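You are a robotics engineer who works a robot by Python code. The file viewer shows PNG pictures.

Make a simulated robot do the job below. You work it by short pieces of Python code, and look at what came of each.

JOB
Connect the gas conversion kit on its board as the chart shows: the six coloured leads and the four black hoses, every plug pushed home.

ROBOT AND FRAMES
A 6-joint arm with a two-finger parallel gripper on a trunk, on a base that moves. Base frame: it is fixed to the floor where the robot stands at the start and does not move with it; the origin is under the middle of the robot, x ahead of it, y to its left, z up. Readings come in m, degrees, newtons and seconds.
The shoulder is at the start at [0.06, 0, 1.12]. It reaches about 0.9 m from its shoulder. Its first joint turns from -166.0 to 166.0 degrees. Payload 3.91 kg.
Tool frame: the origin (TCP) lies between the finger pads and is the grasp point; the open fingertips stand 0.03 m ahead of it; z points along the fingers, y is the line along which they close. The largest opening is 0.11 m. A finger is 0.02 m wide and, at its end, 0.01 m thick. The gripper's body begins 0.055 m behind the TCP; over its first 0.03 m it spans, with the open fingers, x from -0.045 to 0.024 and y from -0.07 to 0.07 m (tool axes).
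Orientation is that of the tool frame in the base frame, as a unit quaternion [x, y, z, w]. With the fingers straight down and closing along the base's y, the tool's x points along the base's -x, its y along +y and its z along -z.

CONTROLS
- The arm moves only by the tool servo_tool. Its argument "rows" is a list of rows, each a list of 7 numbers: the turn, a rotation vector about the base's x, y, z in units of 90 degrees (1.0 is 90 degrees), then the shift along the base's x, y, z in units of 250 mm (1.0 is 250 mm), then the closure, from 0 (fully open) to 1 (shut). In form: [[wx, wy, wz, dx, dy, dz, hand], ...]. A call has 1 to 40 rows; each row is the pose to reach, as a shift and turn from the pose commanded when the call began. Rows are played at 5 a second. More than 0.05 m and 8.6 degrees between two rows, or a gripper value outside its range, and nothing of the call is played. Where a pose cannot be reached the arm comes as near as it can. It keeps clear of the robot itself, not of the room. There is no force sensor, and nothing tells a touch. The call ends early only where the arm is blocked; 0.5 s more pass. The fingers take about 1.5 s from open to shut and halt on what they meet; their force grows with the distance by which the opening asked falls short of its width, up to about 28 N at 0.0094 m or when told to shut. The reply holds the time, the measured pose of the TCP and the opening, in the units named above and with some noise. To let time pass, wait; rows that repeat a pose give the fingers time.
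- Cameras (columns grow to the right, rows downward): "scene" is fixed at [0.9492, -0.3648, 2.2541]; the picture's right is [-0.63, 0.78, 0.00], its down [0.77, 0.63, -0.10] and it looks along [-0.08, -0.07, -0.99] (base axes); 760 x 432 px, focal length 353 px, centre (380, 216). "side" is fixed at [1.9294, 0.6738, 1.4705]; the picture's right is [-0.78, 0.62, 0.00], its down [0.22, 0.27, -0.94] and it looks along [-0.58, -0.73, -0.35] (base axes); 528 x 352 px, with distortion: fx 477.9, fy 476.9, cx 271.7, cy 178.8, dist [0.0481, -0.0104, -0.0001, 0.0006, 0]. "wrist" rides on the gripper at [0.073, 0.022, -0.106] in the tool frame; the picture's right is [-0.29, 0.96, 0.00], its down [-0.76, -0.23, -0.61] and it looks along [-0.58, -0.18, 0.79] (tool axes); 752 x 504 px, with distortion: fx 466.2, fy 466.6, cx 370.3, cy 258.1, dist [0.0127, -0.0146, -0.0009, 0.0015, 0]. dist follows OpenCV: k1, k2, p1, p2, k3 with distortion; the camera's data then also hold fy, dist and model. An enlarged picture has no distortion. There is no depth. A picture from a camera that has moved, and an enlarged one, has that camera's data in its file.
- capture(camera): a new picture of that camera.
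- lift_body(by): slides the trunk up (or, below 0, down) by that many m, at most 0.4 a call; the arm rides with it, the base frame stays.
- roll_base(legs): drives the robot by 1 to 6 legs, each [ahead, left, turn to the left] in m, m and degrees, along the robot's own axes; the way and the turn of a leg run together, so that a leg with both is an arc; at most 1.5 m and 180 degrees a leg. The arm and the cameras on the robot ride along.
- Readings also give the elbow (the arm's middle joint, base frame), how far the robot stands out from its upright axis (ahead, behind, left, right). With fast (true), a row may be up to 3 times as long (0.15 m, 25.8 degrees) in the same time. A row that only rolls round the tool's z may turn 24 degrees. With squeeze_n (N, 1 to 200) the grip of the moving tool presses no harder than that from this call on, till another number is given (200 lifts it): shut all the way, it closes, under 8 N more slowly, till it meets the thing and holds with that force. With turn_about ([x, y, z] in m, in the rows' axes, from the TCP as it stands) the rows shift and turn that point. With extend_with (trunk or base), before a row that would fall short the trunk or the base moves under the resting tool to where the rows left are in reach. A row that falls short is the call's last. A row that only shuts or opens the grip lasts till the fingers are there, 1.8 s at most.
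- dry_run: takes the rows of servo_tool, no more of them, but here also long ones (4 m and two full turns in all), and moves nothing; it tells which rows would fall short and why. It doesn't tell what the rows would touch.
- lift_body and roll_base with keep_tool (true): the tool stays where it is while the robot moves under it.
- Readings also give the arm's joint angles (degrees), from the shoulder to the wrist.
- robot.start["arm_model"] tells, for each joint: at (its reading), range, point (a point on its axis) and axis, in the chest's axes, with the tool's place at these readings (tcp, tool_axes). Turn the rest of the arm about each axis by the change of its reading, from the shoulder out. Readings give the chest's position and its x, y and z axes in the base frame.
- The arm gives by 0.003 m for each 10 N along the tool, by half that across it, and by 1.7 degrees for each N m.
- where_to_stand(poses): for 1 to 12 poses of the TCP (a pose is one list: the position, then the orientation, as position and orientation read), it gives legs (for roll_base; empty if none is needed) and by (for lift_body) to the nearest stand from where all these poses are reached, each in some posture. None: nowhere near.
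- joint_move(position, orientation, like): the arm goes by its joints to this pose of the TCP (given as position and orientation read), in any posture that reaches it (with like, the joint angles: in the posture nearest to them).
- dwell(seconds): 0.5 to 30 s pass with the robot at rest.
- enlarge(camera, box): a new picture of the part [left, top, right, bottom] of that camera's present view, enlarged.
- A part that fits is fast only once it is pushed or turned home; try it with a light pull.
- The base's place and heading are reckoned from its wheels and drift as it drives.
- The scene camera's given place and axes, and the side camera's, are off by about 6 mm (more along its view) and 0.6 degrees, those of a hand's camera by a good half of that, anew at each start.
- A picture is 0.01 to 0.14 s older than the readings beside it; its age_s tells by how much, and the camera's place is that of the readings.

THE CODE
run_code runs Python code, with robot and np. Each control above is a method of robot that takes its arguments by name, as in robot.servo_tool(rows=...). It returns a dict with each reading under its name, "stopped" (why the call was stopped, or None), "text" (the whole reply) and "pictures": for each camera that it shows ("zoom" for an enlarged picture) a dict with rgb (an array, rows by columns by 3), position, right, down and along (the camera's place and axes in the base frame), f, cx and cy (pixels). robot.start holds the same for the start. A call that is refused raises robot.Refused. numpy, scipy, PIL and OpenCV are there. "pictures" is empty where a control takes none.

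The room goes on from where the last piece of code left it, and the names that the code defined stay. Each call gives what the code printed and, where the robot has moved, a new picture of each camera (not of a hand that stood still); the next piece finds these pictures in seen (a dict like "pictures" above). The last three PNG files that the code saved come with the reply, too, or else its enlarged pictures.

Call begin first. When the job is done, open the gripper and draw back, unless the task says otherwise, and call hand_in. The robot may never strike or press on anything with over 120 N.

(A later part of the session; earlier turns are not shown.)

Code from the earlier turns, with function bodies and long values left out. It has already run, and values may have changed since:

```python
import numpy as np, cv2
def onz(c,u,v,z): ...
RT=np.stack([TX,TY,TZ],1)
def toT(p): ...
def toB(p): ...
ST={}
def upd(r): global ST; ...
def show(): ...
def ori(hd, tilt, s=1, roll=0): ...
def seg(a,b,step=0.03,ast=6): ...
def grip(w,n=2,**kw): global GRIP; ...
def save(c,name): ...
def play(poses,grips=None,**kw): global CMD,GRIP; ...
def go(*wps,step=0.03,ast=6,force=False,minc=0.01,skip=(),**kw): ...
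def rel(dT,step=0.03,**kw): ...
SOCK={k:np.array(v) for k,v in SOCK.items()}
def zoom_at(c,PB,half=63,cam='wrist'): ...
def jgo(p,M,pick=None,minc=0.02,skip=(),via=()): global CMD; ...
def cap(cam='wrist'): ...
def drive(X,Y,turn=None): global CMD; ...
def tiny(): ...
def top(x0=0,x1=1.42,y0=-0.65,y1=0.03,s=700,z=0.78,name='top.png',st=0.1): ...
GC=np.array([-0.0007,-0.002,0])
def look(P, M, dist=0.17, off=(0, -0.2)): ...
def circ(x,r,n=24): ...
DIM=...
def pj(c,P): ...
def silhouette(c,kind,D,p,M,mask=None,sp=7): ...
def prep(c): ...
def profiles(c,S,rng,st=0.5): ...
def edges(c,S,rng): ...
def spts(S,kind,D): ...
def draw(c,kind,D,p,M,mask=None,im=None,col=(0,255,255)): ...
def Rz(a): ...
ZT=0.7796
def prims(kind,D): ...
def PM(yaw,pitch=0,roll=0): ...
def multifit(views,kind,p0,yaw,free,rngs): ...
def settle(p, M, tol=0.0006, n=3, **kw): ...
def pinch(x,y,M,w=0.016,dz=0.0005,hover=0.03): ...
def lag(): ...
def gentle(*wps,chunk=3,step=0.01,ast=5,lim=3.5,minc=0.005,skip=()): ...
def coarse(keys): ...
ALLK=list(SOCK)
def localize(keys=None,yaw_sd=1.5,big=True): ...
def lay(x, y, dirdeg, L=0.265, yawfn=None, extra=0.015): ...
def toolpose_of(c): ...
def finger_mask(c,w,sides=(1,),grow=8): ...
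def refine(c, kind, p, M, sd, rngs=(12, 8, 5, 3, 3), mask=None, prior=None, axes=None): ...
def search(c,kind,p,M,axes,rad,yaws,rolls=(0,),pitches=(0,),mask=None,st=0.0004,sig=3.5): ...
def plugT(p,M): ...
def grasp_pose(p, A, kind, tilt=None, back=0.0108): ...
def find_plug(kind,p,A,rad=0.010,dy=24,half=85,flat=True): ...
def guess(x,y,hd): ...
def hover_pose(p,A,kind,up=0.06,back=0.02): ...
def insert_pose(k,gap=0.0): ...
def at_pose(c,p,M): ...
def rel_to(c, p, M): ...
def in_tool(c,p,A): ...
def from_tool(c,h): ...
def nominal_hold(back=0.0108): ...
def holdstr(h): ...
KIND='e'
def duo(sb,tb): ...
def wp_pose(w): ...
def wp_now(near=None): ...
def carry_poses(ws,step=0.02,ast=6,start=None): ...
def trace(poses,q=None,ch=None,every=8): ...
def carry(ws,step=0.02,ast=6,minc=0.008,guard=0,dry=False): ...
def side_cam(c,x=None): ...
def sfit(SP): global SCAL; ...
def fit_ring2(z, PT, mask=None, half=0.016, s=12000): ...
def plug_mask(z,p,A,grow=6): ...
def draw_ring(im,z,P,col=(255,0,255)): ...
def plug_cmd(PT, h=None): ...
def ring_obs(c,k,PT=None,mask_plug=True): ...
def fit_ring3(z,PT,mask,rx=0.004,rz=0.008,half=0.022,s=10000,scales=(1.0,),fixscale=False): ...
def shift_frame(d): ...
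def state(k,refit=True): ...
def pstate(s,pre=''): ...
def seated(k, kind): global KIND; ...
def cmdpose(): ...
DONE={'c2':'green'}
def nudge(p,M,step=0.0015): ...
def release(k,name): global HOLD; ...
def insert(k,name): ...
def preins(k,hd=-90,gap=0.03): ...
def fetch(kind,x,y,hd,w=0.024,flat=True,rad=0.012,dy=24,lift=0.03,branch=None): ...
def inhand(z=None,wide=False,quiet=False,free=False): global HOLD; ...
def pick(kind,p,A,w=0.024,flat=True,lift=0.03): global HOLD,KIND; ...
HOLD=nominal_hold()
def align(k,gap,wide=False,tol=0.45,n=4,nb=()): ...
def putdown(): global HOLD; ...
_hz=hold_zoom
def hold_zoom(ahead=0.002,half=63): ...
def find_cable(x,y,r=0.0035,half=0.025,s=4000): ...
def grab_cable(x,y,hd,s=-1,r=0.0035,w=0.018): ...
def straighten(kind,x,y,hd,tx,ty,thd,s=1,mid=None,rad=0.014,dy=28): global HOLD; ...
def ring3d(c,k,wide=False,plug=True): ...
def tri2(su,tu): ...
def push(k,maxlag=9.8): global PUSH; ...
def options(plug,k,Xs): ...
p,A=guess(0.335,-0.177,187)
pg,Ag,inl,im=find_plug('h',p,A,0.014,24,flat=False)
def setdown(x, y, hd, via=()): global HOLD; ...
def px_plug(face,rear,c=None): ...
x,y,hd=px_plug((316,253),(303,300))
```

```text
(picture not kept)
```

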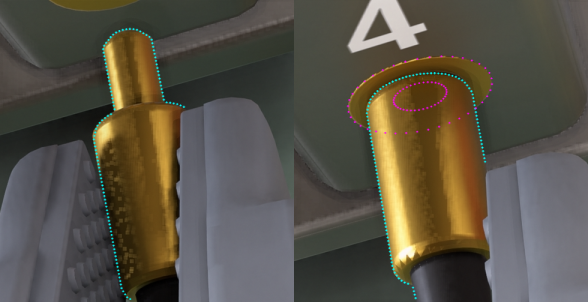

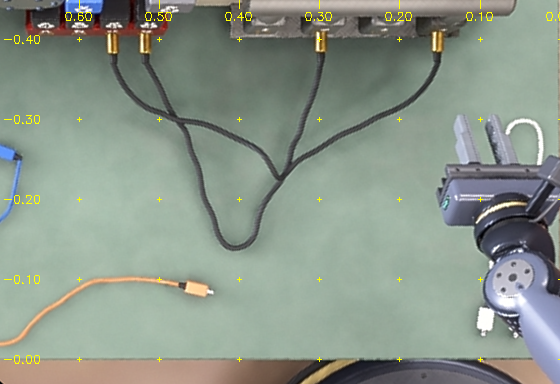

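```python
tiny()
def find_plug(kind,p,A,rad=0.010,dy=24,half=85,flat=True):
    c=cap();z=zoom_at(c,p-A[:,0]*0.01,half=half+(rad>0.013)*20);m=finger_mask(z,ST['width'],(1,-1))
    s,p1,A1=search(z,kind,p,A,RT,rad,np.arange(-dy,dy+1,4),mask=m)
    p2,A2,inl,n=refine(z,kind,p1,A1,[50,50,1,0.004,0.004,50],mask=m,axes=RT)
    p3,A3,inl3,n3=refine(z,kind,p2,A2,[50,50,3,15 if kind=='e' else 0.01,10,50],mask=m,axes=RT)
    a=RT.T@A3;tilt=np.degrees([np.arcsin(a[2,0]),np.arctan2(a[2,1],a[2,2])])
    if not flat: p2,A2,inl=p3,A3,inl3
    print('plug',plugT(p2,A2),'score %.1f inl %.2f | free pitch %.1f roll %.1f inl %.2f'%(s,inl,*tilt,inl3))
    if flat and np.abs(tilt).max()>6.5 and inl3>inl+0.05: inl=0.0;print('not lying flat')
    return p2,A2,inl,draw(z,kind,DIM[kind],p2,A2,m)
_pick0=pick
def pick(kind,p,A,w=0.024,flat=True,lift=0.03):
    global HOLD,KIND
    if not flat: return _pick0(kind,p,A,w,flat,lift)
    KIND=kind;grip(w,squeeze_n=200)
    g,M=grasp_pose(p,A,kind);go((g+[0,0,0.012],M),step=0.02,minc=0.003)
    c=cap();z=zoom_at(c,p-A[:,0]*0.008,half=85);m=finger_mask(z,ST['width'],(1,-1),2)
    s,p1,A1=search(z,kind,p,A,RT,0.004,[-4,0,4],mask=m)
    p1,A1,inl,n=refine(z,kind,p1,A1,[50,50,0.5,0.004,0.004,50],mask=m,axes=RT)
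    im1=draw(z,kind,DIM[kind],p1,A1,m)
    if inl<0.55: print('near',plugT(p1,A1),'inl %.2f'%inl);save(im1,'a.png');raise RuntimeError('unsure of plug')
    g,M=grasp_pose(p1,A1,kind);g[2]+=ZT+0.007-max(p1[2],ZT+0.007)-0.0021
    gc,Mc=rel_to(z,g,M);play(seg(cmdpose(),(gc+[0,0,0.012],Mc),0.01)+seg((gc+[0,0,0.012],Mc),(gc,Mc),0.005))
    wd=grip(0.0,n=2);n=nominal_hold()
    if not 0.0095<wd<0.0155: raise RuntimeError('width %.4f'%wd)
    HOLD=(n[0]+n[1][:,2]*0.0006,n[1]);inhand(wide=True,quiet=True)
    play(seg(cmdpose(),(cmdpose()[0]+[0,0,lift],cmdpose()[1]),0.008))
    inl,im2=inhand();save(cv2.resize(np.hstack([im1[:,130:620],im2[:,130:620]]),None,fx=0.5,fy=0.5,interpolation=cv2.INTER_AREA),'a.png');return inl
def travel(X,Y=0.35,keys=None,lookx=None):
    # empty hand: lift, drive, relocalise on the rings
    x0=toT(ST['chest position'])[0];grip(0.11)
    jgo(toB([x0,-0.1,1.1]),ori(-90,20,-1),pick=lambda q:q[4]>0,minc=0.012)
    if abs(X-x0)>0.5: drive((X+x0)/2,0.37)
    drive(X,Y)
    lx=np.clip(X,0.25,0.82) if lookx is None else lookx
    jgo(toB([lx,-0.17,1.08]),ori(-90,18,-1),pick=lambda q:q[4]>0)
    localize([k for k in (keys or ALLK) if k not in DONE and abs(SOCK[k][0]-lx)<0.27]);print('robot',toT(ST['chest position']))
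travel(1.08)
fetch('h',1.162,-0.352,207,rad=0.016);show()
```

```text
robot at T [0.56   0.3687 0.    ] -89.97240485064594
robot at T [1.0803 0.3472 0.    ] -89.87240485064595
coarse ['hA', 'c3', 'c1', 'cP', 'cV'] [28.409  -6.8632  0.    ] 51.27231
reloc mm [-0.0604  0.3608] deg 0.05 rms 0.07 n 6
robot [1.0532 0.3551 1.1207]
plug (1.1532 -0.3533 z-0.6) hd -150.7 pitch -0.0 roll -0.0 score 5.1 inl 0.98 | free pitch -0.2 roll 0.0 inl 0.99
hold fwd +0.0 left -0.4 up +0.6 | yaw -0.2 pitch -0.0 roll -0.0 inl 0.76 n 137 w 0.0125 | moved 0.05 | free fit: up +0.7 pitch -1.3 inl 0.83
T [ 1.1813 -0.3367  0.8365] z [-0.6194 -0.3457 -0.7049] x [-0.6144 -0.3454  0.7093] w 0.0125 q [-24.2, 82.2, 0.0, 42.9, -52.5, 62.9, -66.3] trunk [-0.56, 0.03]
at 812 s; pictures: scene, wrist, side, t.png, a.png
```

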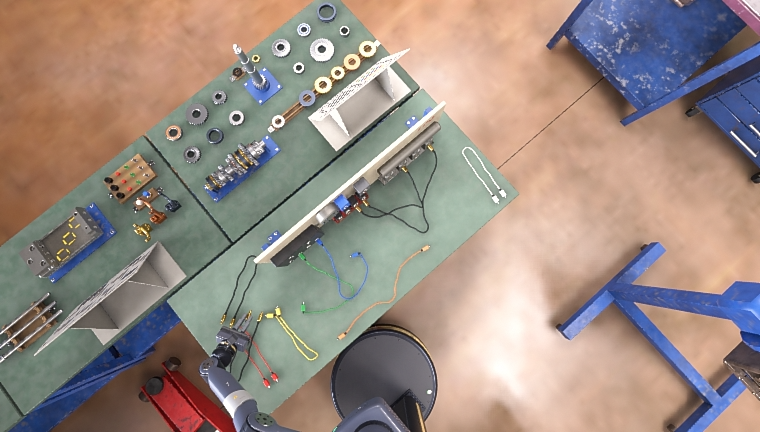

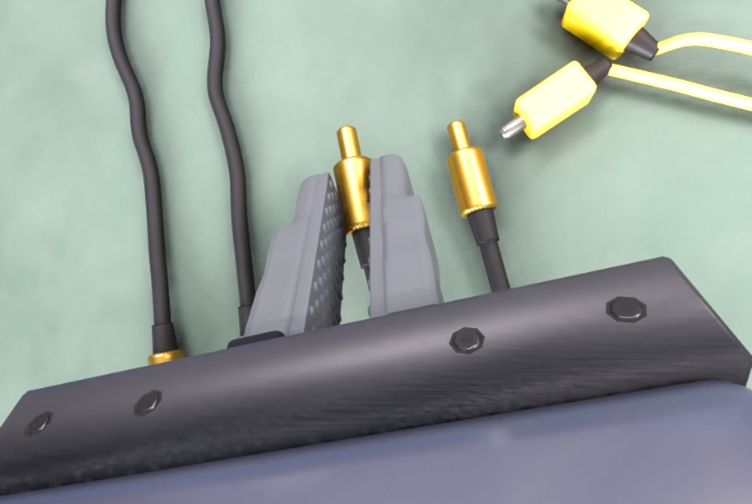

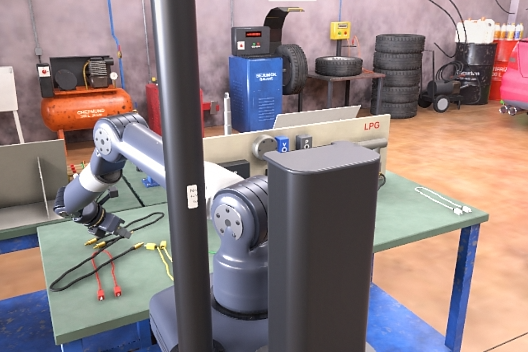

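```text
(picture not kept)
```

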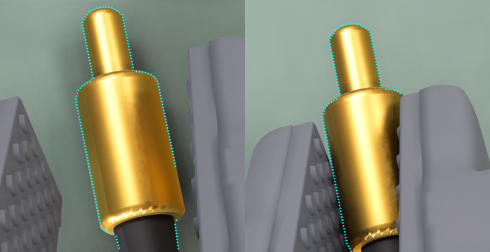

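```python
tiny()
carry([(1.18,-0.33,0.92,210,45),(1.22,-0.29,1.08,220,45),(1.22,-0.26,1.25,235,45),(1.2,-0.25,1.40,245,45)],step=0.015,guard=5);upd(robot.dwell(seconds=1));show()
save(duo([20,10,260,310],[170,270,330,420]),'b.png')
```

```text
T [ 1.213  -0.221   1.4225] z [-0.2979 -0.6417 -0.7067] x [-0.3019 -0.639   0.7075] w 0.0125 q [-29.6, 24.0, 0.0, 43.2, -35.4, 84.0, -130.7] trunk [-0.56, 0.03]
at 825 s; pictures: scene, wrist, side, t.png, b.png
```

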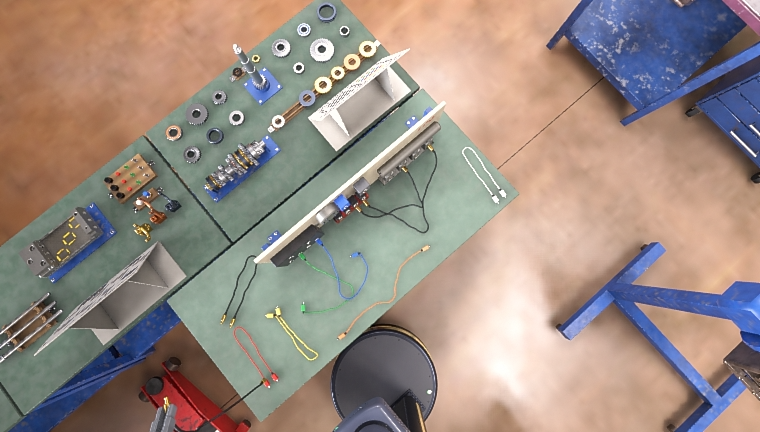

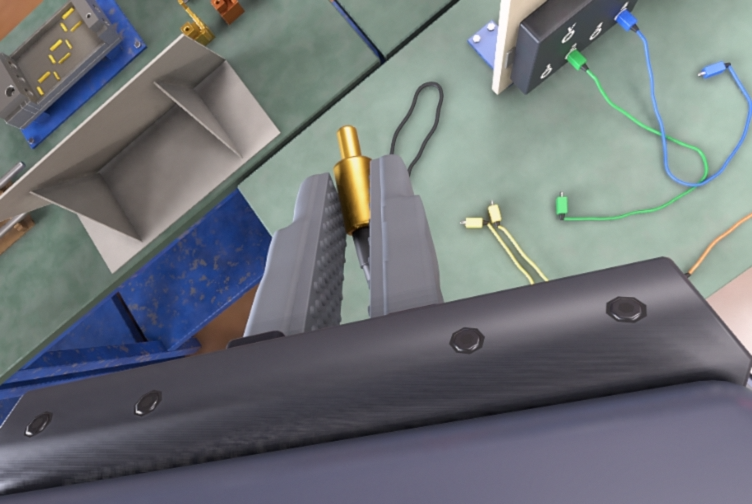

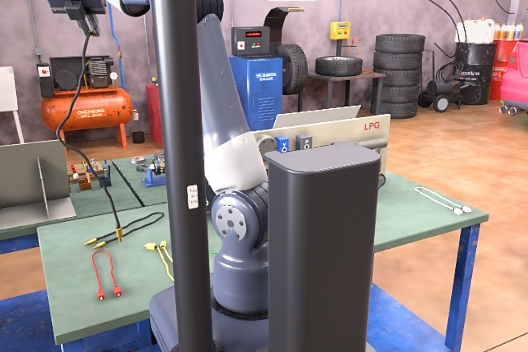

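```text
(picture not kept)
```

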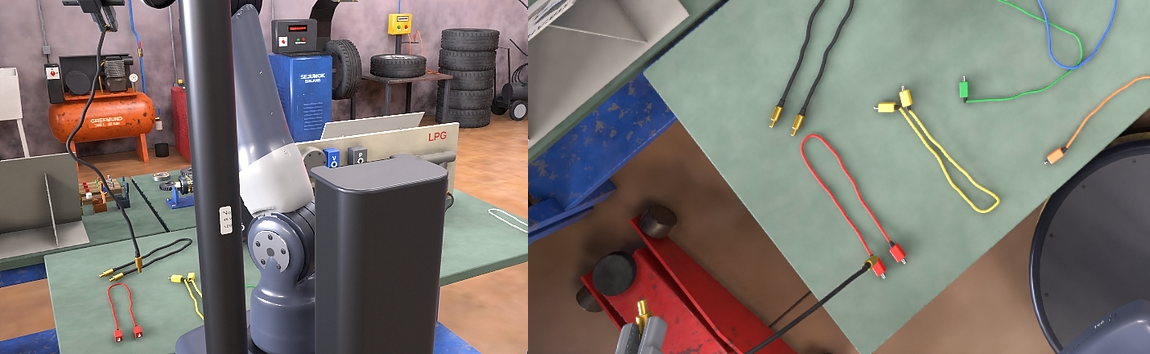

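```python
tiny()
tip=tri2((120,241),(262,381));w=wp_now(245);off=tip-w[:3];print(off)
drive(0.75,0.37);drive(0.42,0.35)
w=wp_now(245);carry([(0.5,-0.24,1.38,250,45)],step=0.02)
localize([k for k in('eA','eB','eC','eD','P','V','hA','hB','m1','m3','c3','cP') if k not in DONE]);print('robot',toT(ST['chest position']))
off2=Rz(210-245)@off;F=np.array([0.155,-0.13,ZT])-off2;print(F)
carry([(F[0],F[1],F[2]+0.04,210,45)],step=0.015);upd(robot.dwell(seconds=1.5));show()
save(duo([330,20,528,250],[400,120,560,260]),'b.png')
```

```text
at [ 1.2276 -0.1221  0.9154] [0.0121, 0.0121]
[ 0.0276  0.1279 -0.4846]
robot at T [0.7484 0.3717 0.    ] -89.8245356008722
robot at T [0.4109 0.347  0.    ] -89.5245356008722
coarse ['eD', 'P', 'V', 'm1', 'm3', 'c3', 'cP'] [-12.6339  -0.9781   0.    ] 21.064606
reloc mm [0.2305 0.6479] deg -0.09 rms 0.14 n 3
robot [0.4226 0.3474 1.1202]
[ 0.059  -0.2189  1.2642]
T [ 0.0845 -0.2006  1.3248] z [-0.614  -0.3563 -0.7043] x [-0.6081 -0.3554  0.7099] w 0.0125 q [27.4, 25.3, 0.0, 58.2, -26.9, 59.2, -141.0] trunk [-0.56, 0.03]
at 843 s; pictures: scene, wrist, side, t.png, b.png
```

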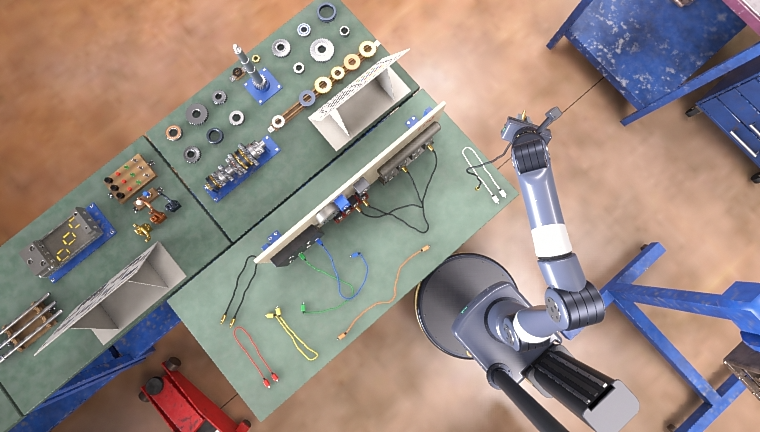

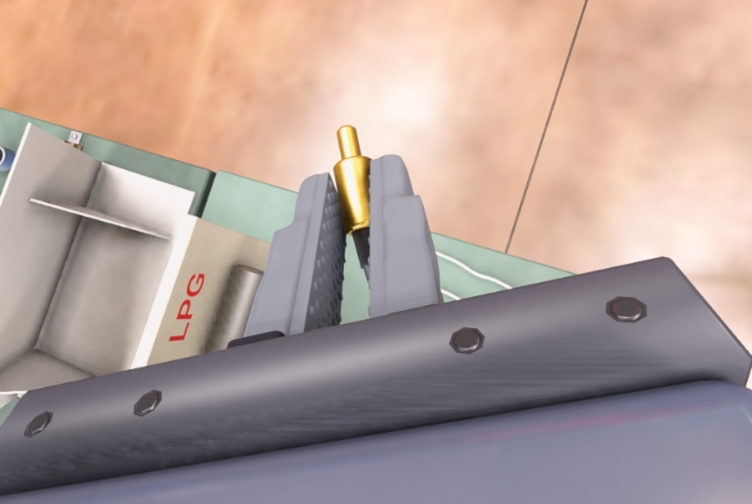

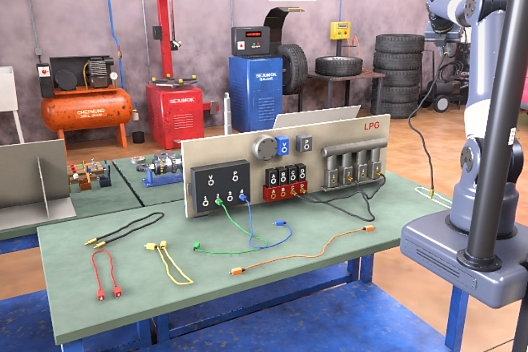

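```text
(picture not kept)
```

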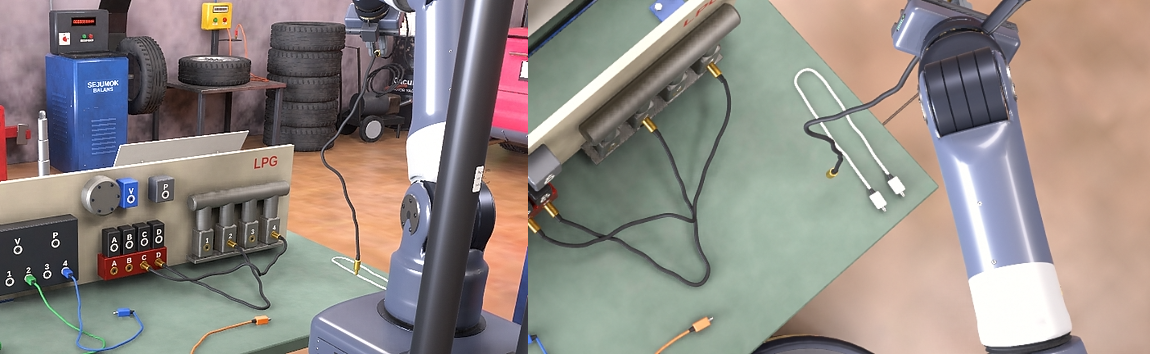

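```python
tiny()
carry([(0.07,-0.22,1.27,210,45),(0.10,-0.22,1.245,210,45),(0.2,-0.22,1.2,210,45),(0.33,-0.23,1.12,220,45),(0.46,-0.26,1.01,238,45),(0.56,-0.31,0.9,258,45),(0.595,-0.345,0.845,270,45),preins('hB',270,0.034)],step=0.013)
show();insert('hB','hose B')
rel([0.03,0.08,0.1],minc=0.002)
save(top(0.0,0.7,-0.45,0.03,800,name=None),'b.png')
```

```text
T [ 0.5933 -0.3297  0.8417] z [-0.0013 -0.7061 -0.7081] x [-0.0021 -0.7081  0.7061] w 0.0125 q [-19.3, 69.1, 0.0, 75.1, -117.7, 15.6, -47.1] trunk [-0.56, 0.03]
  0 tip-hole x -4.2 z -1.2 y 21.9 axis -0.4 -0.2 ring dz -0.4 inl 1.00 yaw 0.08 spacing 1.0012
  1 tip-hole x +1.1 z -0.3 y 11.1 axis -0.4 -0.2 ring dz +0.1 inl 0.98
hold fwd +0.2 left -0.4 up +0.6 | yaw -0.2 pitch -0.0 roll +0.0 inl 0.81 n 137 w 0.0125 | moved 0.16 | free fit: up +0.2 pitch -0.3 inl 0.80
  0 tip-hole x +1.1 z -0.3 y 11.0 axis -0.3 -0.2 ring dz +0.1 inl 0.98 yaw -0.09 spacing 1.0029
  2 tip-hole x -0.2 z -0.3 y 3.0 axis -0.3 -0.2 ring dz +0.9 inl 0.84
Traceback (most recent call last):
  File "code97", line 4, in <module>
    show();insert('hB','hose B')
           ~~~~~~^^^^^^^^^^^^^^^
  File "code74", line 44, in insert
    push(k);im2=release(k,name)
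    ~~~~^^^
  File "code90", line 7, in push
    if not pin+0.5<g0<pin+5: save(s['im'],'a.png');raise RuntimeError('start gap %.1f'%g0)
                                                   ^^^^^^^^^^^^^^^^^^^^^^^^^^^^^^^^^^^^^^^
RuntimeError: start gap nan
at 860 s; pictures: scene, wrist, side, t.png, a.png
```

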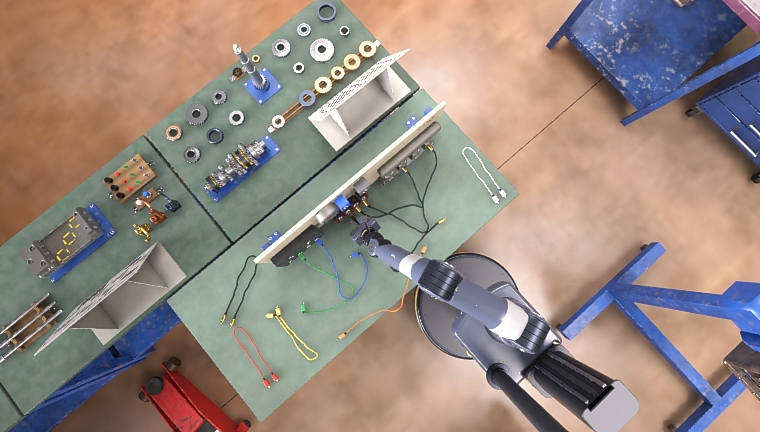

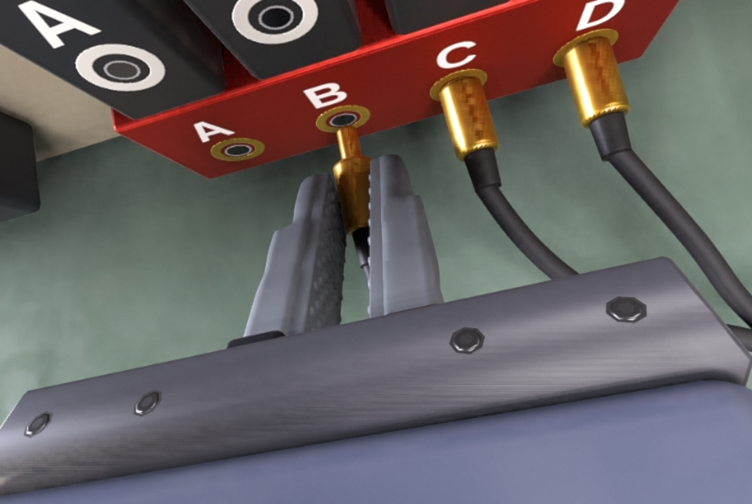

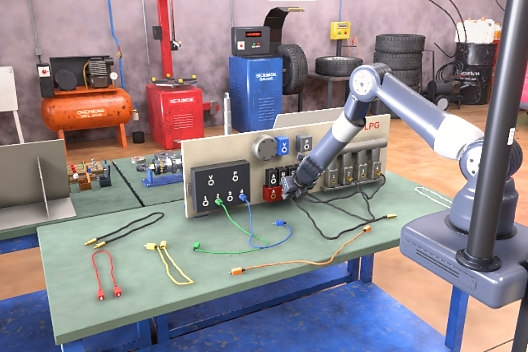

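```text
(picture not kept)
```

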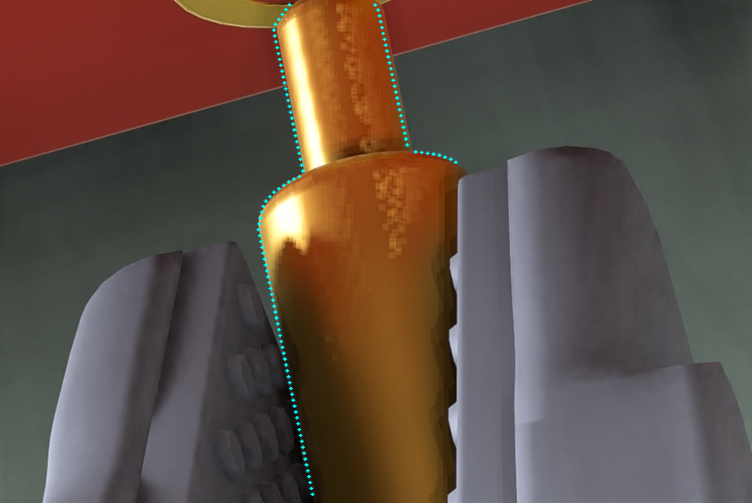

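```python
tiny()
def hold_zoom(ahead=0.002,half=63):
    if KIND=='h' and half==80: ahead,half=-0.004,90
    if half==70 and ahead==-0.004: ahead,half=0.003,78
    return _hz(ahead,half)
push('hB');im=release('hB','hose B');save(cv2.resize(im[:,130:620],None,fx=0.6,fy=0.6),'a.png')
rel([0,0.06,0.15],minc=0.002);carry([(0.7,-0.28,1.1,260,45)],step=0.03)
save(top(0.0,1.05,-0.45,0.08,800,name=None),'b.png')
```

```text
push 15.9 10.4>10.35 7.9>8.61 5.4>6.91 2.9>5.69 1.4>4.61 -0.1>3.93 -1.6>3.53 -3.1>0.34 -4.1>0.01 -5.1>-0.03 -6.1>-0.02 slip [-0.1  0.1]
  light pull: gap -0.00
hB seated gap 0.00 x -0.01 plug 0.87 ring 0.33
at 874 s; pictures: scene, wrist, side, t.png, a.png, b.png
```

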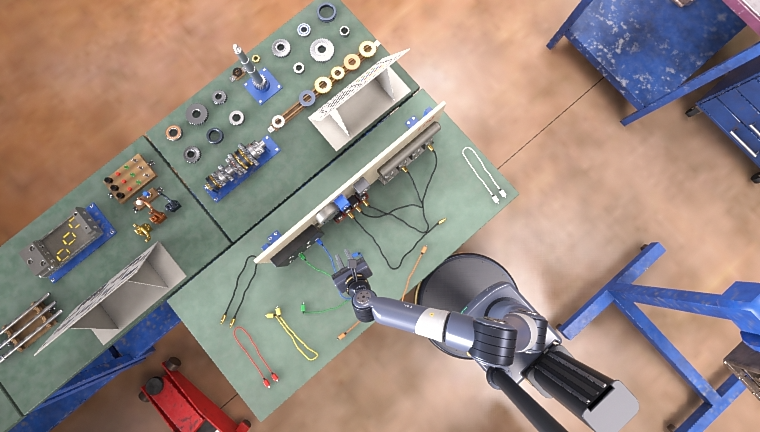

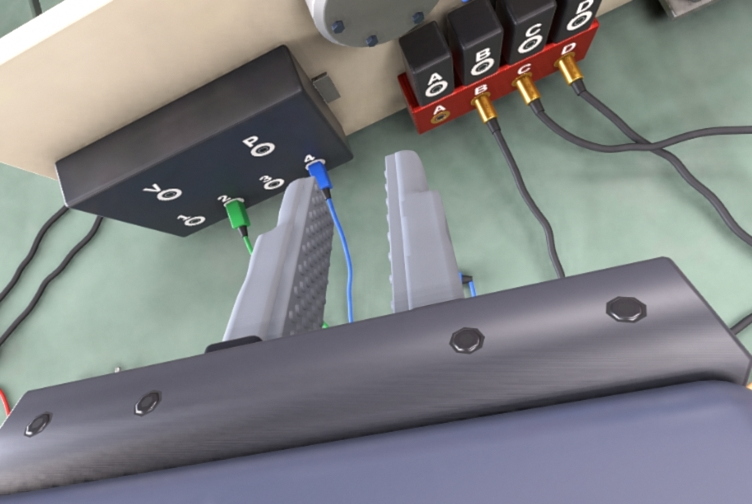

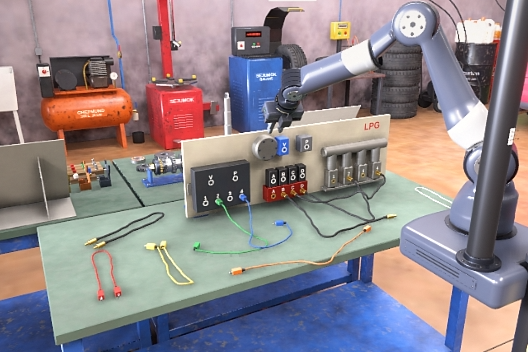

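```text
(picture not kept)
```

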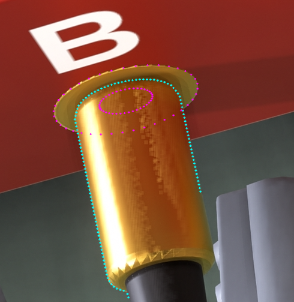

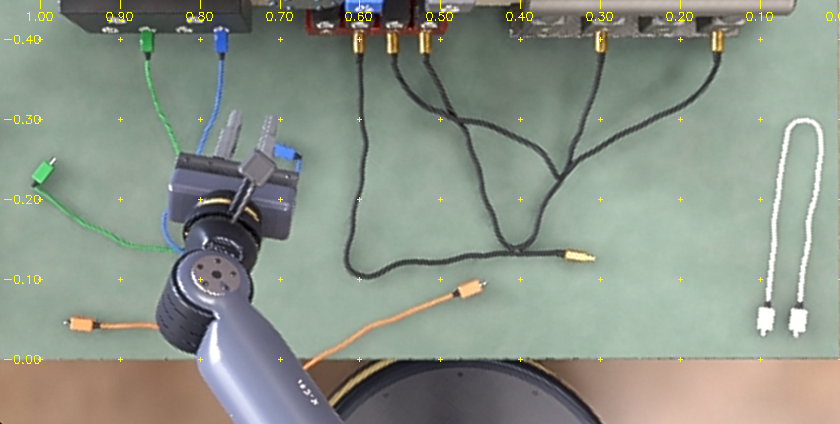

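```python
tiny()
travel(0.08,lookx=0.3)
fetch('h',0.315,-0.123,177,rad=0.016);show()
carry([(0.3,-0.15,0.86,190,45),(0.25,-0.25,0.87,230,45),(0.235,-0.32,0.85,262,45),preins('m3',270,0.036)],step=0.012,guard=5);show()
insert('m3','hose B')
rel([0,0.08,0.12],minc=0.002)
save(top(0.0,1.05,-0.45,0.08,700,name=None),'b.png')
```

```text
robot at T [0.0761 0.3505 0.    ] -89.62651574515937
coarse ['eD', 'eC', 'm1', 'm3'] [-7.1524  4.2368  0.    ] 45.634438
reloc mm [ 0.8153 -0.3883] deg -0.13 rms 0.20 n 3
robot [0.0829 0.345  1.1189]
plug (0.3164 -0.1244 z-0.4) hd 170.9 pitch 0.0 roll 0.0 score 4.8 inl 0.95 | free pitch -2.6 roll 0.0 inl 0.93
hold fwd -0.1 left -0.5 up +0.6 | yaw +1.1 pitch +0.0 roll +0.0 inl 0.76 n 138 w 0.0117 | moved 0.06 | free fit: up +0.1 pitch +0.6 inl 0.77
T [ 0.3475 -0.1283  0.8388] z [-0.7037  0.1044 -0.7028] x [-0.6959  0.0982  0.7114] w 0.0117 q [-42.4, 79.4, 0.0, 49.1, -26.2, 89.8, -29.4] trunk [-0.56, 0.03]
T [ 0.2327 -0.3269  0.8558] z [-0.003  -0.7051 -0.7091] x [ 0.0027 -0.7091  0.7051] w 0.0117 q [-17.1, 66.3, 0.0, 78.0, -121.7, 14.7, -44.8] trunk [-0.56, 0.03]
  0 tip-hole x -2.0 z +0.7 y 24.7 axis +1.0 -0.3 ring dz -0.6 inl 1.00
  1 tip-hole x -0.8 z -0.7 y 10.8 axis -0.1 +0.3 ring dz -1.0 inl 1.00
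hold fwd +0.1 left -0.6 up +0.6 | yaw +0.2 pitch +0.0 roll +0.0 inl 0.62 n 139 w 0.0117 | moved 0.21 | free fit: up +1.8 pitch +0.7 inl 0.72
  0 tip-hole x -1.0 z -0.5 y 10.9 axis -1.0 +0.3 ring dz -1.2 inl 1.00
  1 tip-hole x +0.4 z +0.4 y 2.5 axis -0.1 -0.2 ring dz -0.1 inl 0.83
  push 15.3 10.4>11.58 7.9>9.76 5.4>8.44 3.9>6.64 2.4>5.99 0.9>5.19 -0.6>4.52 -2.1>4.15 -3.6>1.72 -5.1>0.02 -6.1>-0.04 slip [-0.2 -0. ]
  light pull: gap 0.02
m3 seated gap -2.36 x +0.03 plug 0.78 ring 0.20
at 920 s; pictures: scene, wrist, side, t.png, a.png, b.png
```

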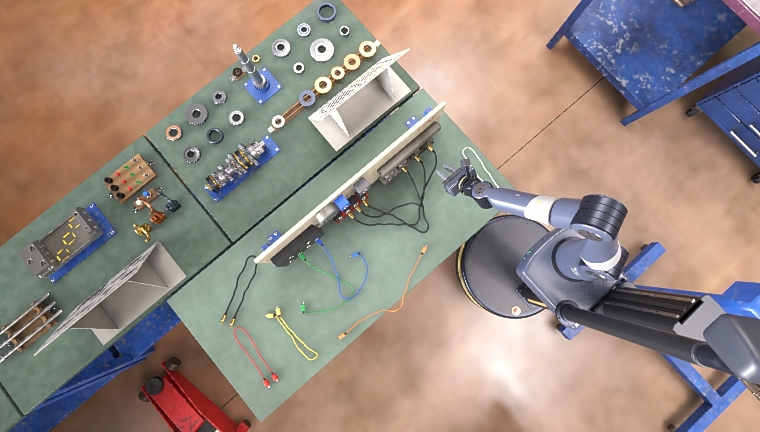

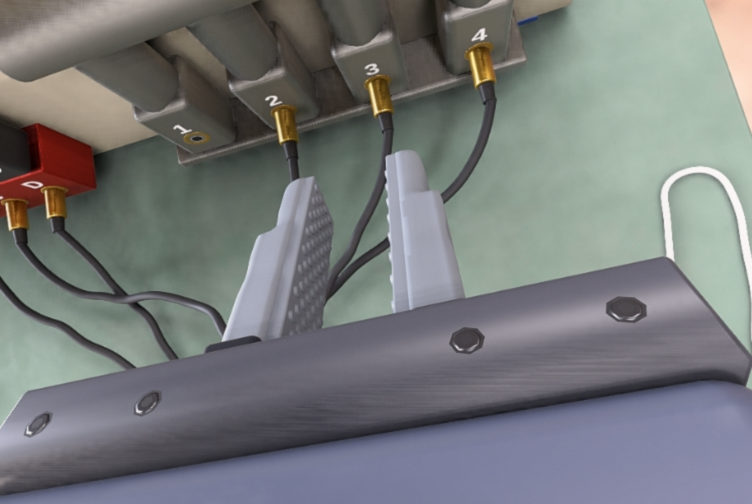

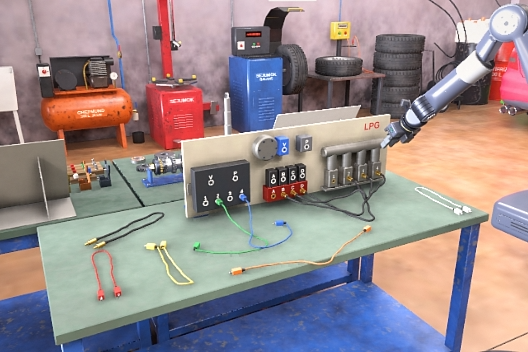

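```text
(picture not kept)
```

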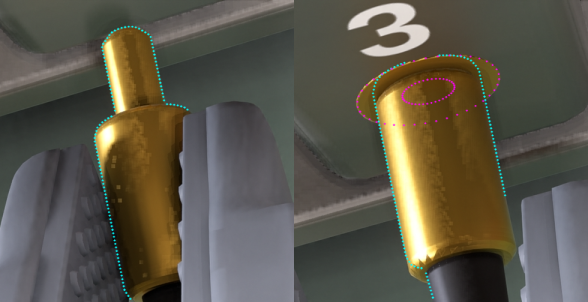

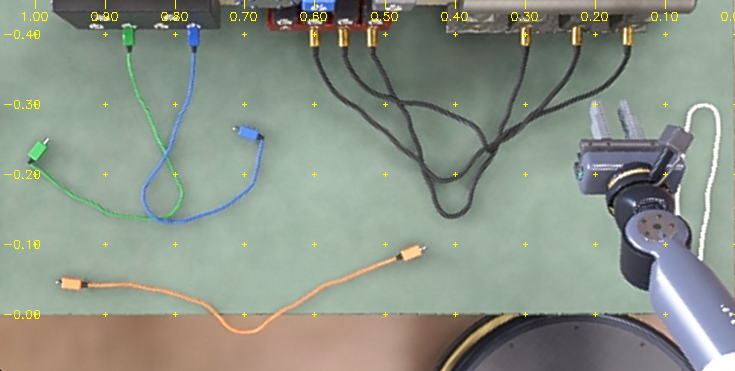

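```python
tiny()
travel(1.06)
drive(1.24,0.345)
straighten('h',1.257,-0.371,25,1.33,-0.355,-15,s=1,rad=0.018);show()
rel([-0.02,0.05,0.08])
save(top(0.9,1.45,-0.6,0.03,700,name=None),'b.png')
```

```text
robot at T [0.5912 0.3761 0.    ] -89.20036367467924
robot at T [1.0728 0.3467 0.    ] -89.30036367467923
coarse ['hA', 'c3', 'c1', 'cP', 'cV'] [26.6161 -2.7211  0.    ] 56.634727
reloc mm [-0.4575  1.0137] deg 0.42 rms 0.24 n 6
robot [1.0512 0.3452 1.1201]
robot at T [1.248 0.343 0.   ] -89.62358659132929
plug (1.2489 -0.3681 z+0.7) hd 28.7 pitch -0.0 roll -0.0 score 5.8 inl 0.98 | free pitch 0.0 roll -0.0 inl 0.98
at [-1.1893  0.4456  0.2   ]
width 0.0056
T [ 1.3405 -0.3604  0.8715] z [-0.0041 -0.0019 -1.    ] x [ 0.9667 -0.2558 -0.0034] w 0.0162 q [-7.7, 77.5, 0.0, 33.7, -0.2, 68.8, 113.2] trunk [-0.56, 0.03]
at 956 s; pictures: scene, wrist, side, t.png, c.png, b.png
```

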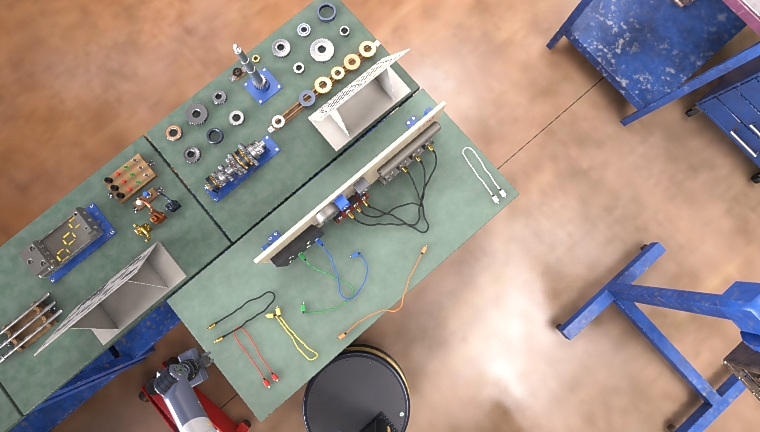

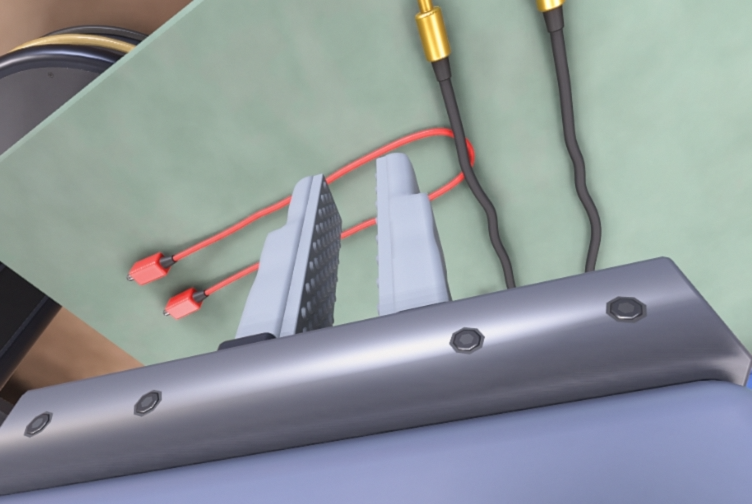

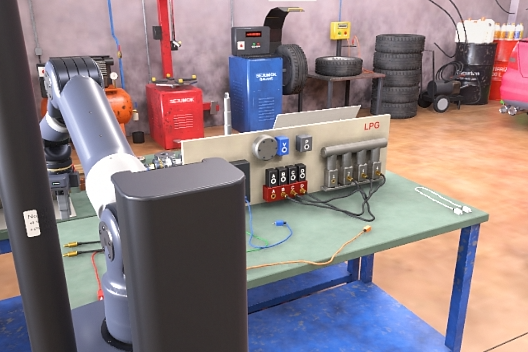

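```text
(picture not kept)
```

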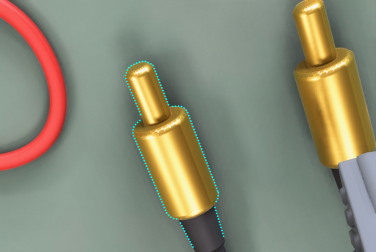

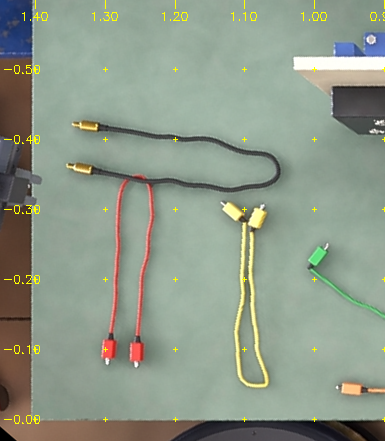

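```python
tiny()
fetch('h',1.332,-0.355,-12,rad=0.014);show()
carry([(1.31,-0.35,0.92,-15,45),(1.24,-0.33,1.08,-35,45),(1.2,-0.29,1.25,-55,45),(1.17,-0.25,1.41,-65,45)],step=0.015,guard=5);upd(robot.dwell(seconds=1));show()
drive(0.88,0.37);drive(0.54,0.35)
carry([(0.42,-0.24,1.39,-70,45)],step=0.02);upd(robot.dwell(seconds=1))
localize([k for k in('eA','eB','eC','eD','P','V','hA','m1','c3','cP') if k not in DONE]);print('robot',toT(ST['chest position']));show()
```

```text
plug (1.3305 -0.3568 z-0.6) hd -11.9 pitch -0.0 roll 0.0 score 5.7 inl 0.97 | free pitch -1.1 roll 0.0 inl 0.97
hold fwd +0.5 left -0.5 up +0.6 | yaw -0.0 pitch +0.0 roll -0.0 inl 0.83 n 139 w 0.0125 | moved 0.10 | free fit: up -0.3 pitch +0.1 inl 0.80
T [ 1.2996 -0.3525  0.8364] z [ 0.6957 -0.1453 -0.7035] x [ 0.6879 -0.1471  0.7107] w 0.0125 q [9.1, 82.0, 0.0, 43.5, 52.3, 63.8, 65.0] trunk [-0.56, 0.03]
T [ 1.1559 -0.2227  1.4308] z [ 0.2984 -0.6377 -0.7102] x [ 0.2989 -0.6443  0.704 ] w 0.0125 q [22.7, 18.5, 0.0, 48.7, 31.6, 80.5, 136.7] trunk [-0.56, 0.03]
robot at T [0.875  0.3704 0.    ] -88.72358659132928
robot at T [0.5264 0.3485 0.    ] -89.02358659132928
coarse ['eA', 'eB', 'eC', 'P', 'V', 'hA', 'm1', 'c3', 'cP'] [-8.6117 -3.7567  0.    ] 17.295013
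reloc mm [-0.6369 -0.3856] deg -0.06 rms 0.21 n 6
robot [0.5381 0.3524 1.1211]
T [ 0.4145 -0.2064  1.4134] z [ 0.2486 -0.6611 -0.7079] x [ 0.2434 -0.6648  0.7063] w 0.0125 q [27.0, 16.6, 0.0, 54.3, 31.6, 76.8, 135.7] trunk [-0.56, 0.03]
at 987 s; pictures: scene, wrist, side, t.png, a.png
```

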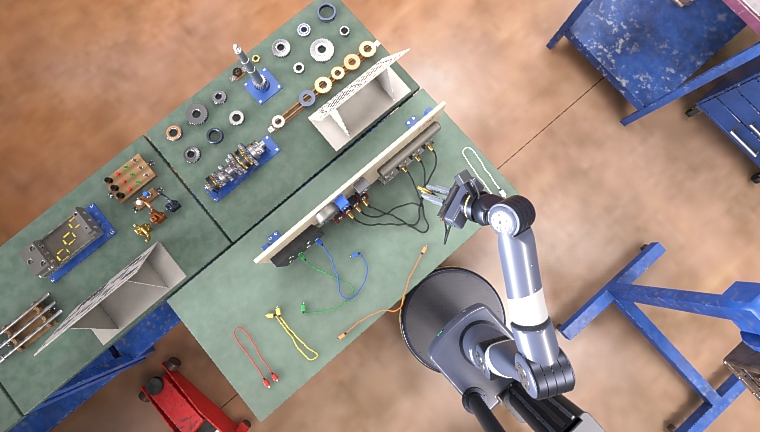

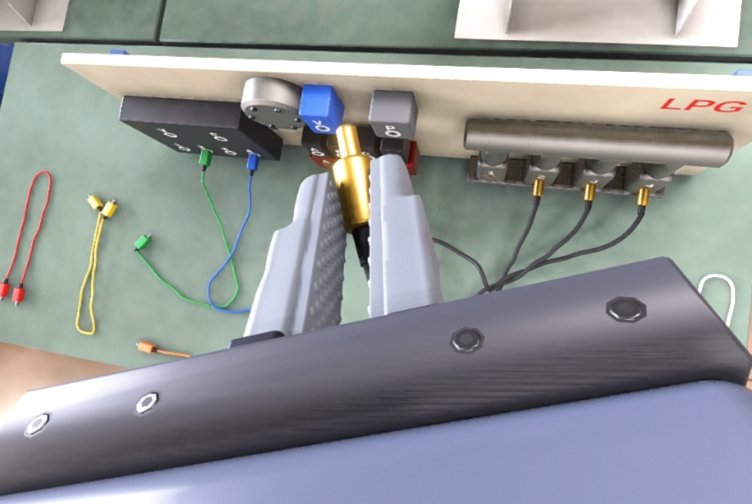

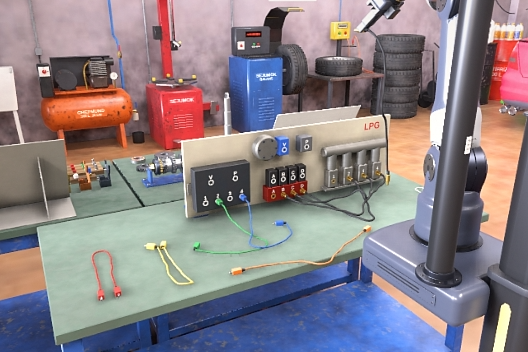

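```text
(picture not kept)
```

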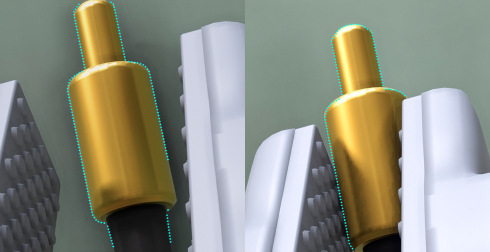

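```python
tiny()
tip=tri2((388,185),(444,242));w=wp_now(-70);off=tip-w[:3];print(off)
F=np.array([0.15,-0.15,ZT])-Rz(-20)@off;print(F)
carry([(F[0],F[1],F[2]+0.035,-90,45)],step=0.015);upd(robot.dwell(seconds=1.5))
carry([(F[0],F[1],F[2],-90,45),(F[0]+0.025,F[1],F[2]-0.03,-90,45),(0.25,-0.25,1.17,-90,45),(0.32,-0.27,1.05,-90,45),(0.36,-0.30,0.93,-90,45),(0.375,-0.34,0.86,-90,45),preins('m1',-90,0.036)],step=0.013)
show();insert('m1','hose A')
rel([0,0.06,0.15],minc=0.002);carry([(0.55,-0.28,1.1,-60,45)],step=0.03)
save(top(0.0,1.05,-0.45,0.08,700,name=None),'b.png')
```

```text
at [ 0.402  -0.0713  0.9308] [0.001, 0.001]
[-0.0271  0.1648 -0.4592]
[ 0.1191 -0.3141  1.2388]
T [ 0.3716 -0.3262  0.8583] z [ 0.0042 -0.7033 -0.7109] x [ 0.0011 -0.7109  0.7033] w 0.0125 q [20.7, 66.9, 0.0, 76.1, 113.4, 15.1, 51.7] trunk [-0.56, 0.03]
  0 tip-hole x -2.0 z +1.3 y 22.8 axis +0.0 -0.3 ring dz -0.8 inl 1.00
  1 tip-hole x -0.8 z -0.4 y 9.3 axis +0.0 -0.4 ring dz -1.6 inl 1.00
hold fwd +0.7 left -0.4 up +0.6 | yaw -0.0 pitch +0.0 roll +0.0 inl 0.69 n 139 w 0.0125 | moved 0.24 | free fit: up +1.7 pitch -0.2 inl 0.71
  0 tip-hole x -0.7 z -0.3 y 9.2 axis +0.0 -0.4 ring dz -1.7 inl 1.00
  1 tip-hole x +0.3 z +0.0 y 3.0 axis +0.1 -0.3 ring dz -0.7 inl 0.85
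  push 15.7 10.4>11.23 7.9>9.54 5.4>8.41 3.9>6.24 2.4>5.79 0.9>5.38 -0.6>4.84 -2.1>4.00 -3.6>1.53 -5.1>-0.20 -6.1>-0.20 slip [ 0.1 -0. ]
  light pull: gap -0.19
m1 seated gap -2.30 x -0.01 plug 0.84 ring 0.19
at 1024 s; pictures: scene, wrist, side, t.png, a.png, b.png
```

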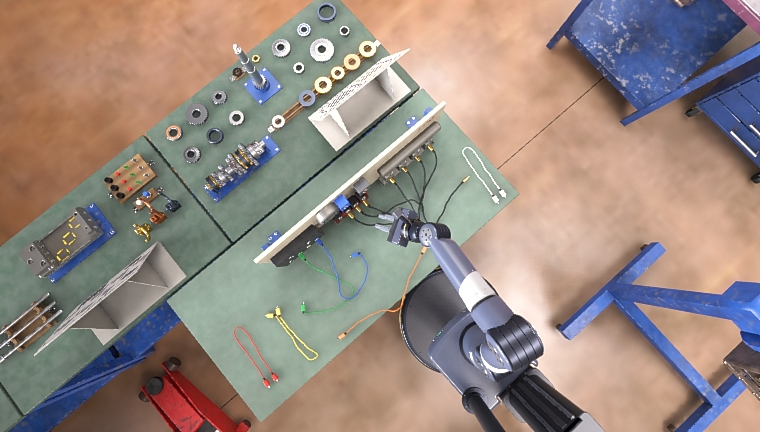

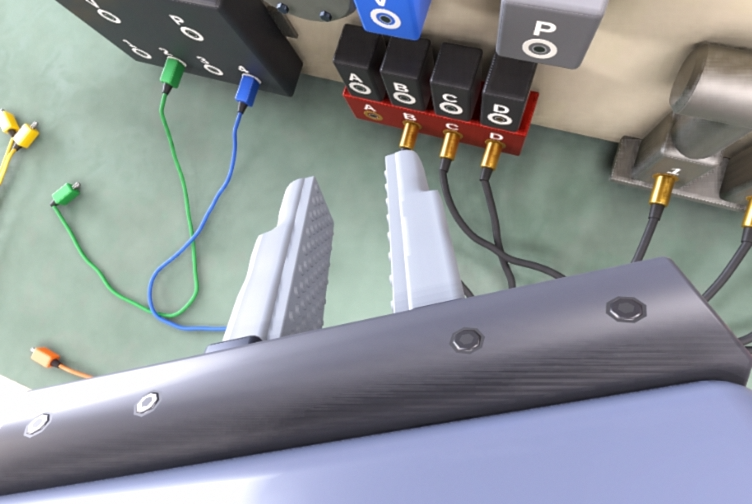

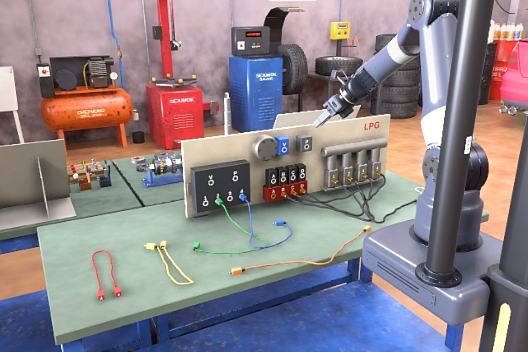

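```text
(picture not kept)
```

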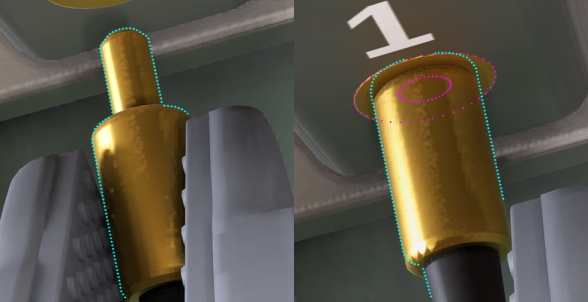

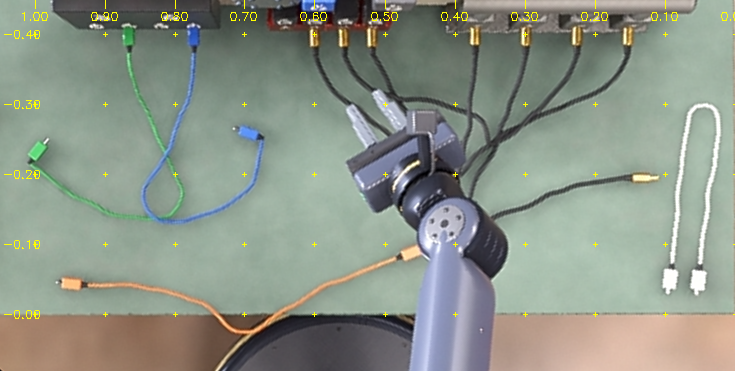

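```python
tiny()
carry([(0.45,-0.15,1.05,0,5),(0.4,-0.15,1.03,90,0),(0.35,-0.17,1.0,170,20)],step=0.03,ast=8)
drive(0.47,0.35)
fetch('h',0.125,-0.19,180,rad=0.016);show()
carry([(0.15,-0.2,0.9,185,45),(0.28,-0.21,1.06,205,45),(0.45,-0.24,1.08,230,45),(0.58,-0.28,0.97,252,45),(0.635,-0.33,0.865,270,45),preins('hA',270,0.036)],step=0.013,guard=5);show()
insert('hA','hose A')
rel([0,0.06,0.15],minc=0.002);carry([(0.8,-0.3,1.15,265,45)],step=0.03)
save(top(0.0,1.05,-0.45,0.08,700,name=None),'b.png')
```

```text
robot at T [0.4771 0.3464 0.    ] -88.96242167800551
plug (0.1203 -0.1908 z-0.7) hd 179.7 pitch 0.0 roll 0.0 score 5.8 inl 0.96 | free pitch 1.1 roll 0.0 inl 0.96
hold fwd +0.1 left -0.3 up +0.6 | yaw +1.5 pitch -0.0 roll -0.0 inl 0.69 n 138 w 0.0120 | moved 0.11 | free fit: up +0.2 pitch +0.3 inl 0.71
T [ 0.1519 -0.1891  0.8357] z [-0.7083 -0.0061 -0.7059] x [-0.7059  0.0041  0.7083] w 0.012 q [21.3, 70.6, 0.0, 73.0, -71.7, 44.3, -52.2] trunk [-0.56, 0.03]
T [ 0.6326 -0.3277  0.8435] z [-0.003  -0.7102 -0.704 ] x [-0.004  -0.704   0.7102] w 0.0119 q [-17.6, 68.7, 0.0, 76.1, -121.7, 15.7, -43.6] trunk [-0.56, 0.03]
  0 tip-hole x -1.2 z -0.2 y 24.6 axis +1.1 -0.0 ring dz +0.5 inl 1.00
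  1 tip-hole x +0.7 z +0.1 y 10.8 axis +0.2 -0.1 ring dz -0.5 inl 0.99
hold fwd +0.3 left -0.5 up +0.6 | yaw +0.5 pitch +0.0 roll +0.0 inl 0.73 n 139 w 0.0119 | moved 0.26 | free fit: up -0.2 pitch +1.0 inl 0.78
  0 tip-hole x +0.3 z +0.1 y 10.6 axis -0.8 -0.1 ring dz -0.5 inl 1.00
  1 tip-hole x -0.2 z -0.2 y 2.4 axis -0.3 -0.3 ring dz -0.2 inl 0.82
  push 15.4 10.4>11.58 7.9>9.20 5.4>6.66 2.9>5.72 1.4>5.03 -0.1>4.84 -1.6>4.16 -3.1>0.62 -4.6>-0.09 -5.6>-0.00 slip [-0.1  0.1]
  light pull: gap -0.06
hA seated gap -3.26 x -0.01 plug 0.65 ring 0.19
at 1076 s; pictures: scene, wrist, side, t.png, a.png, b.png
```

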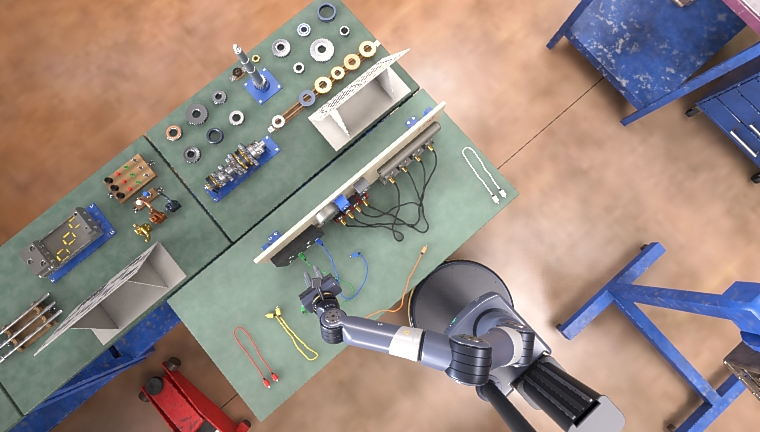

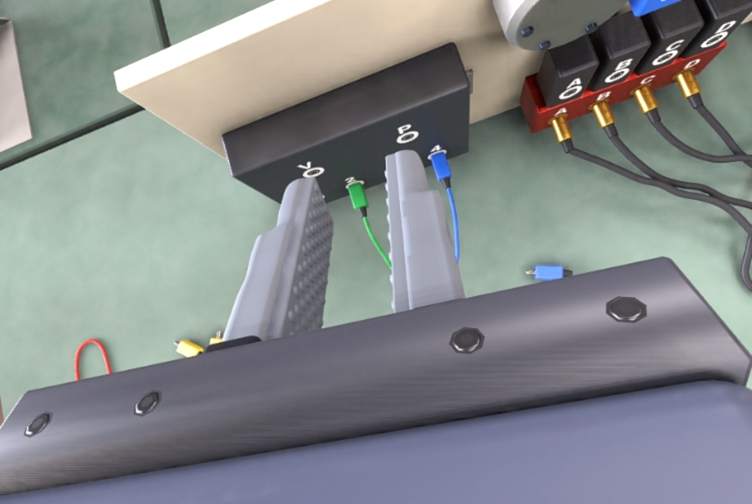

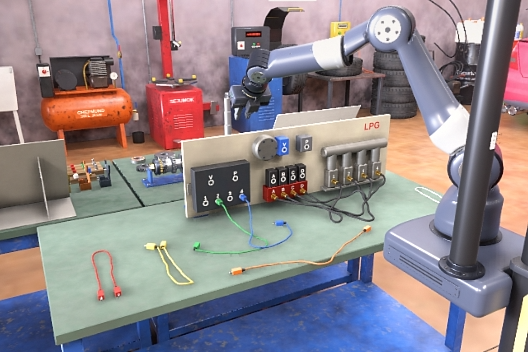

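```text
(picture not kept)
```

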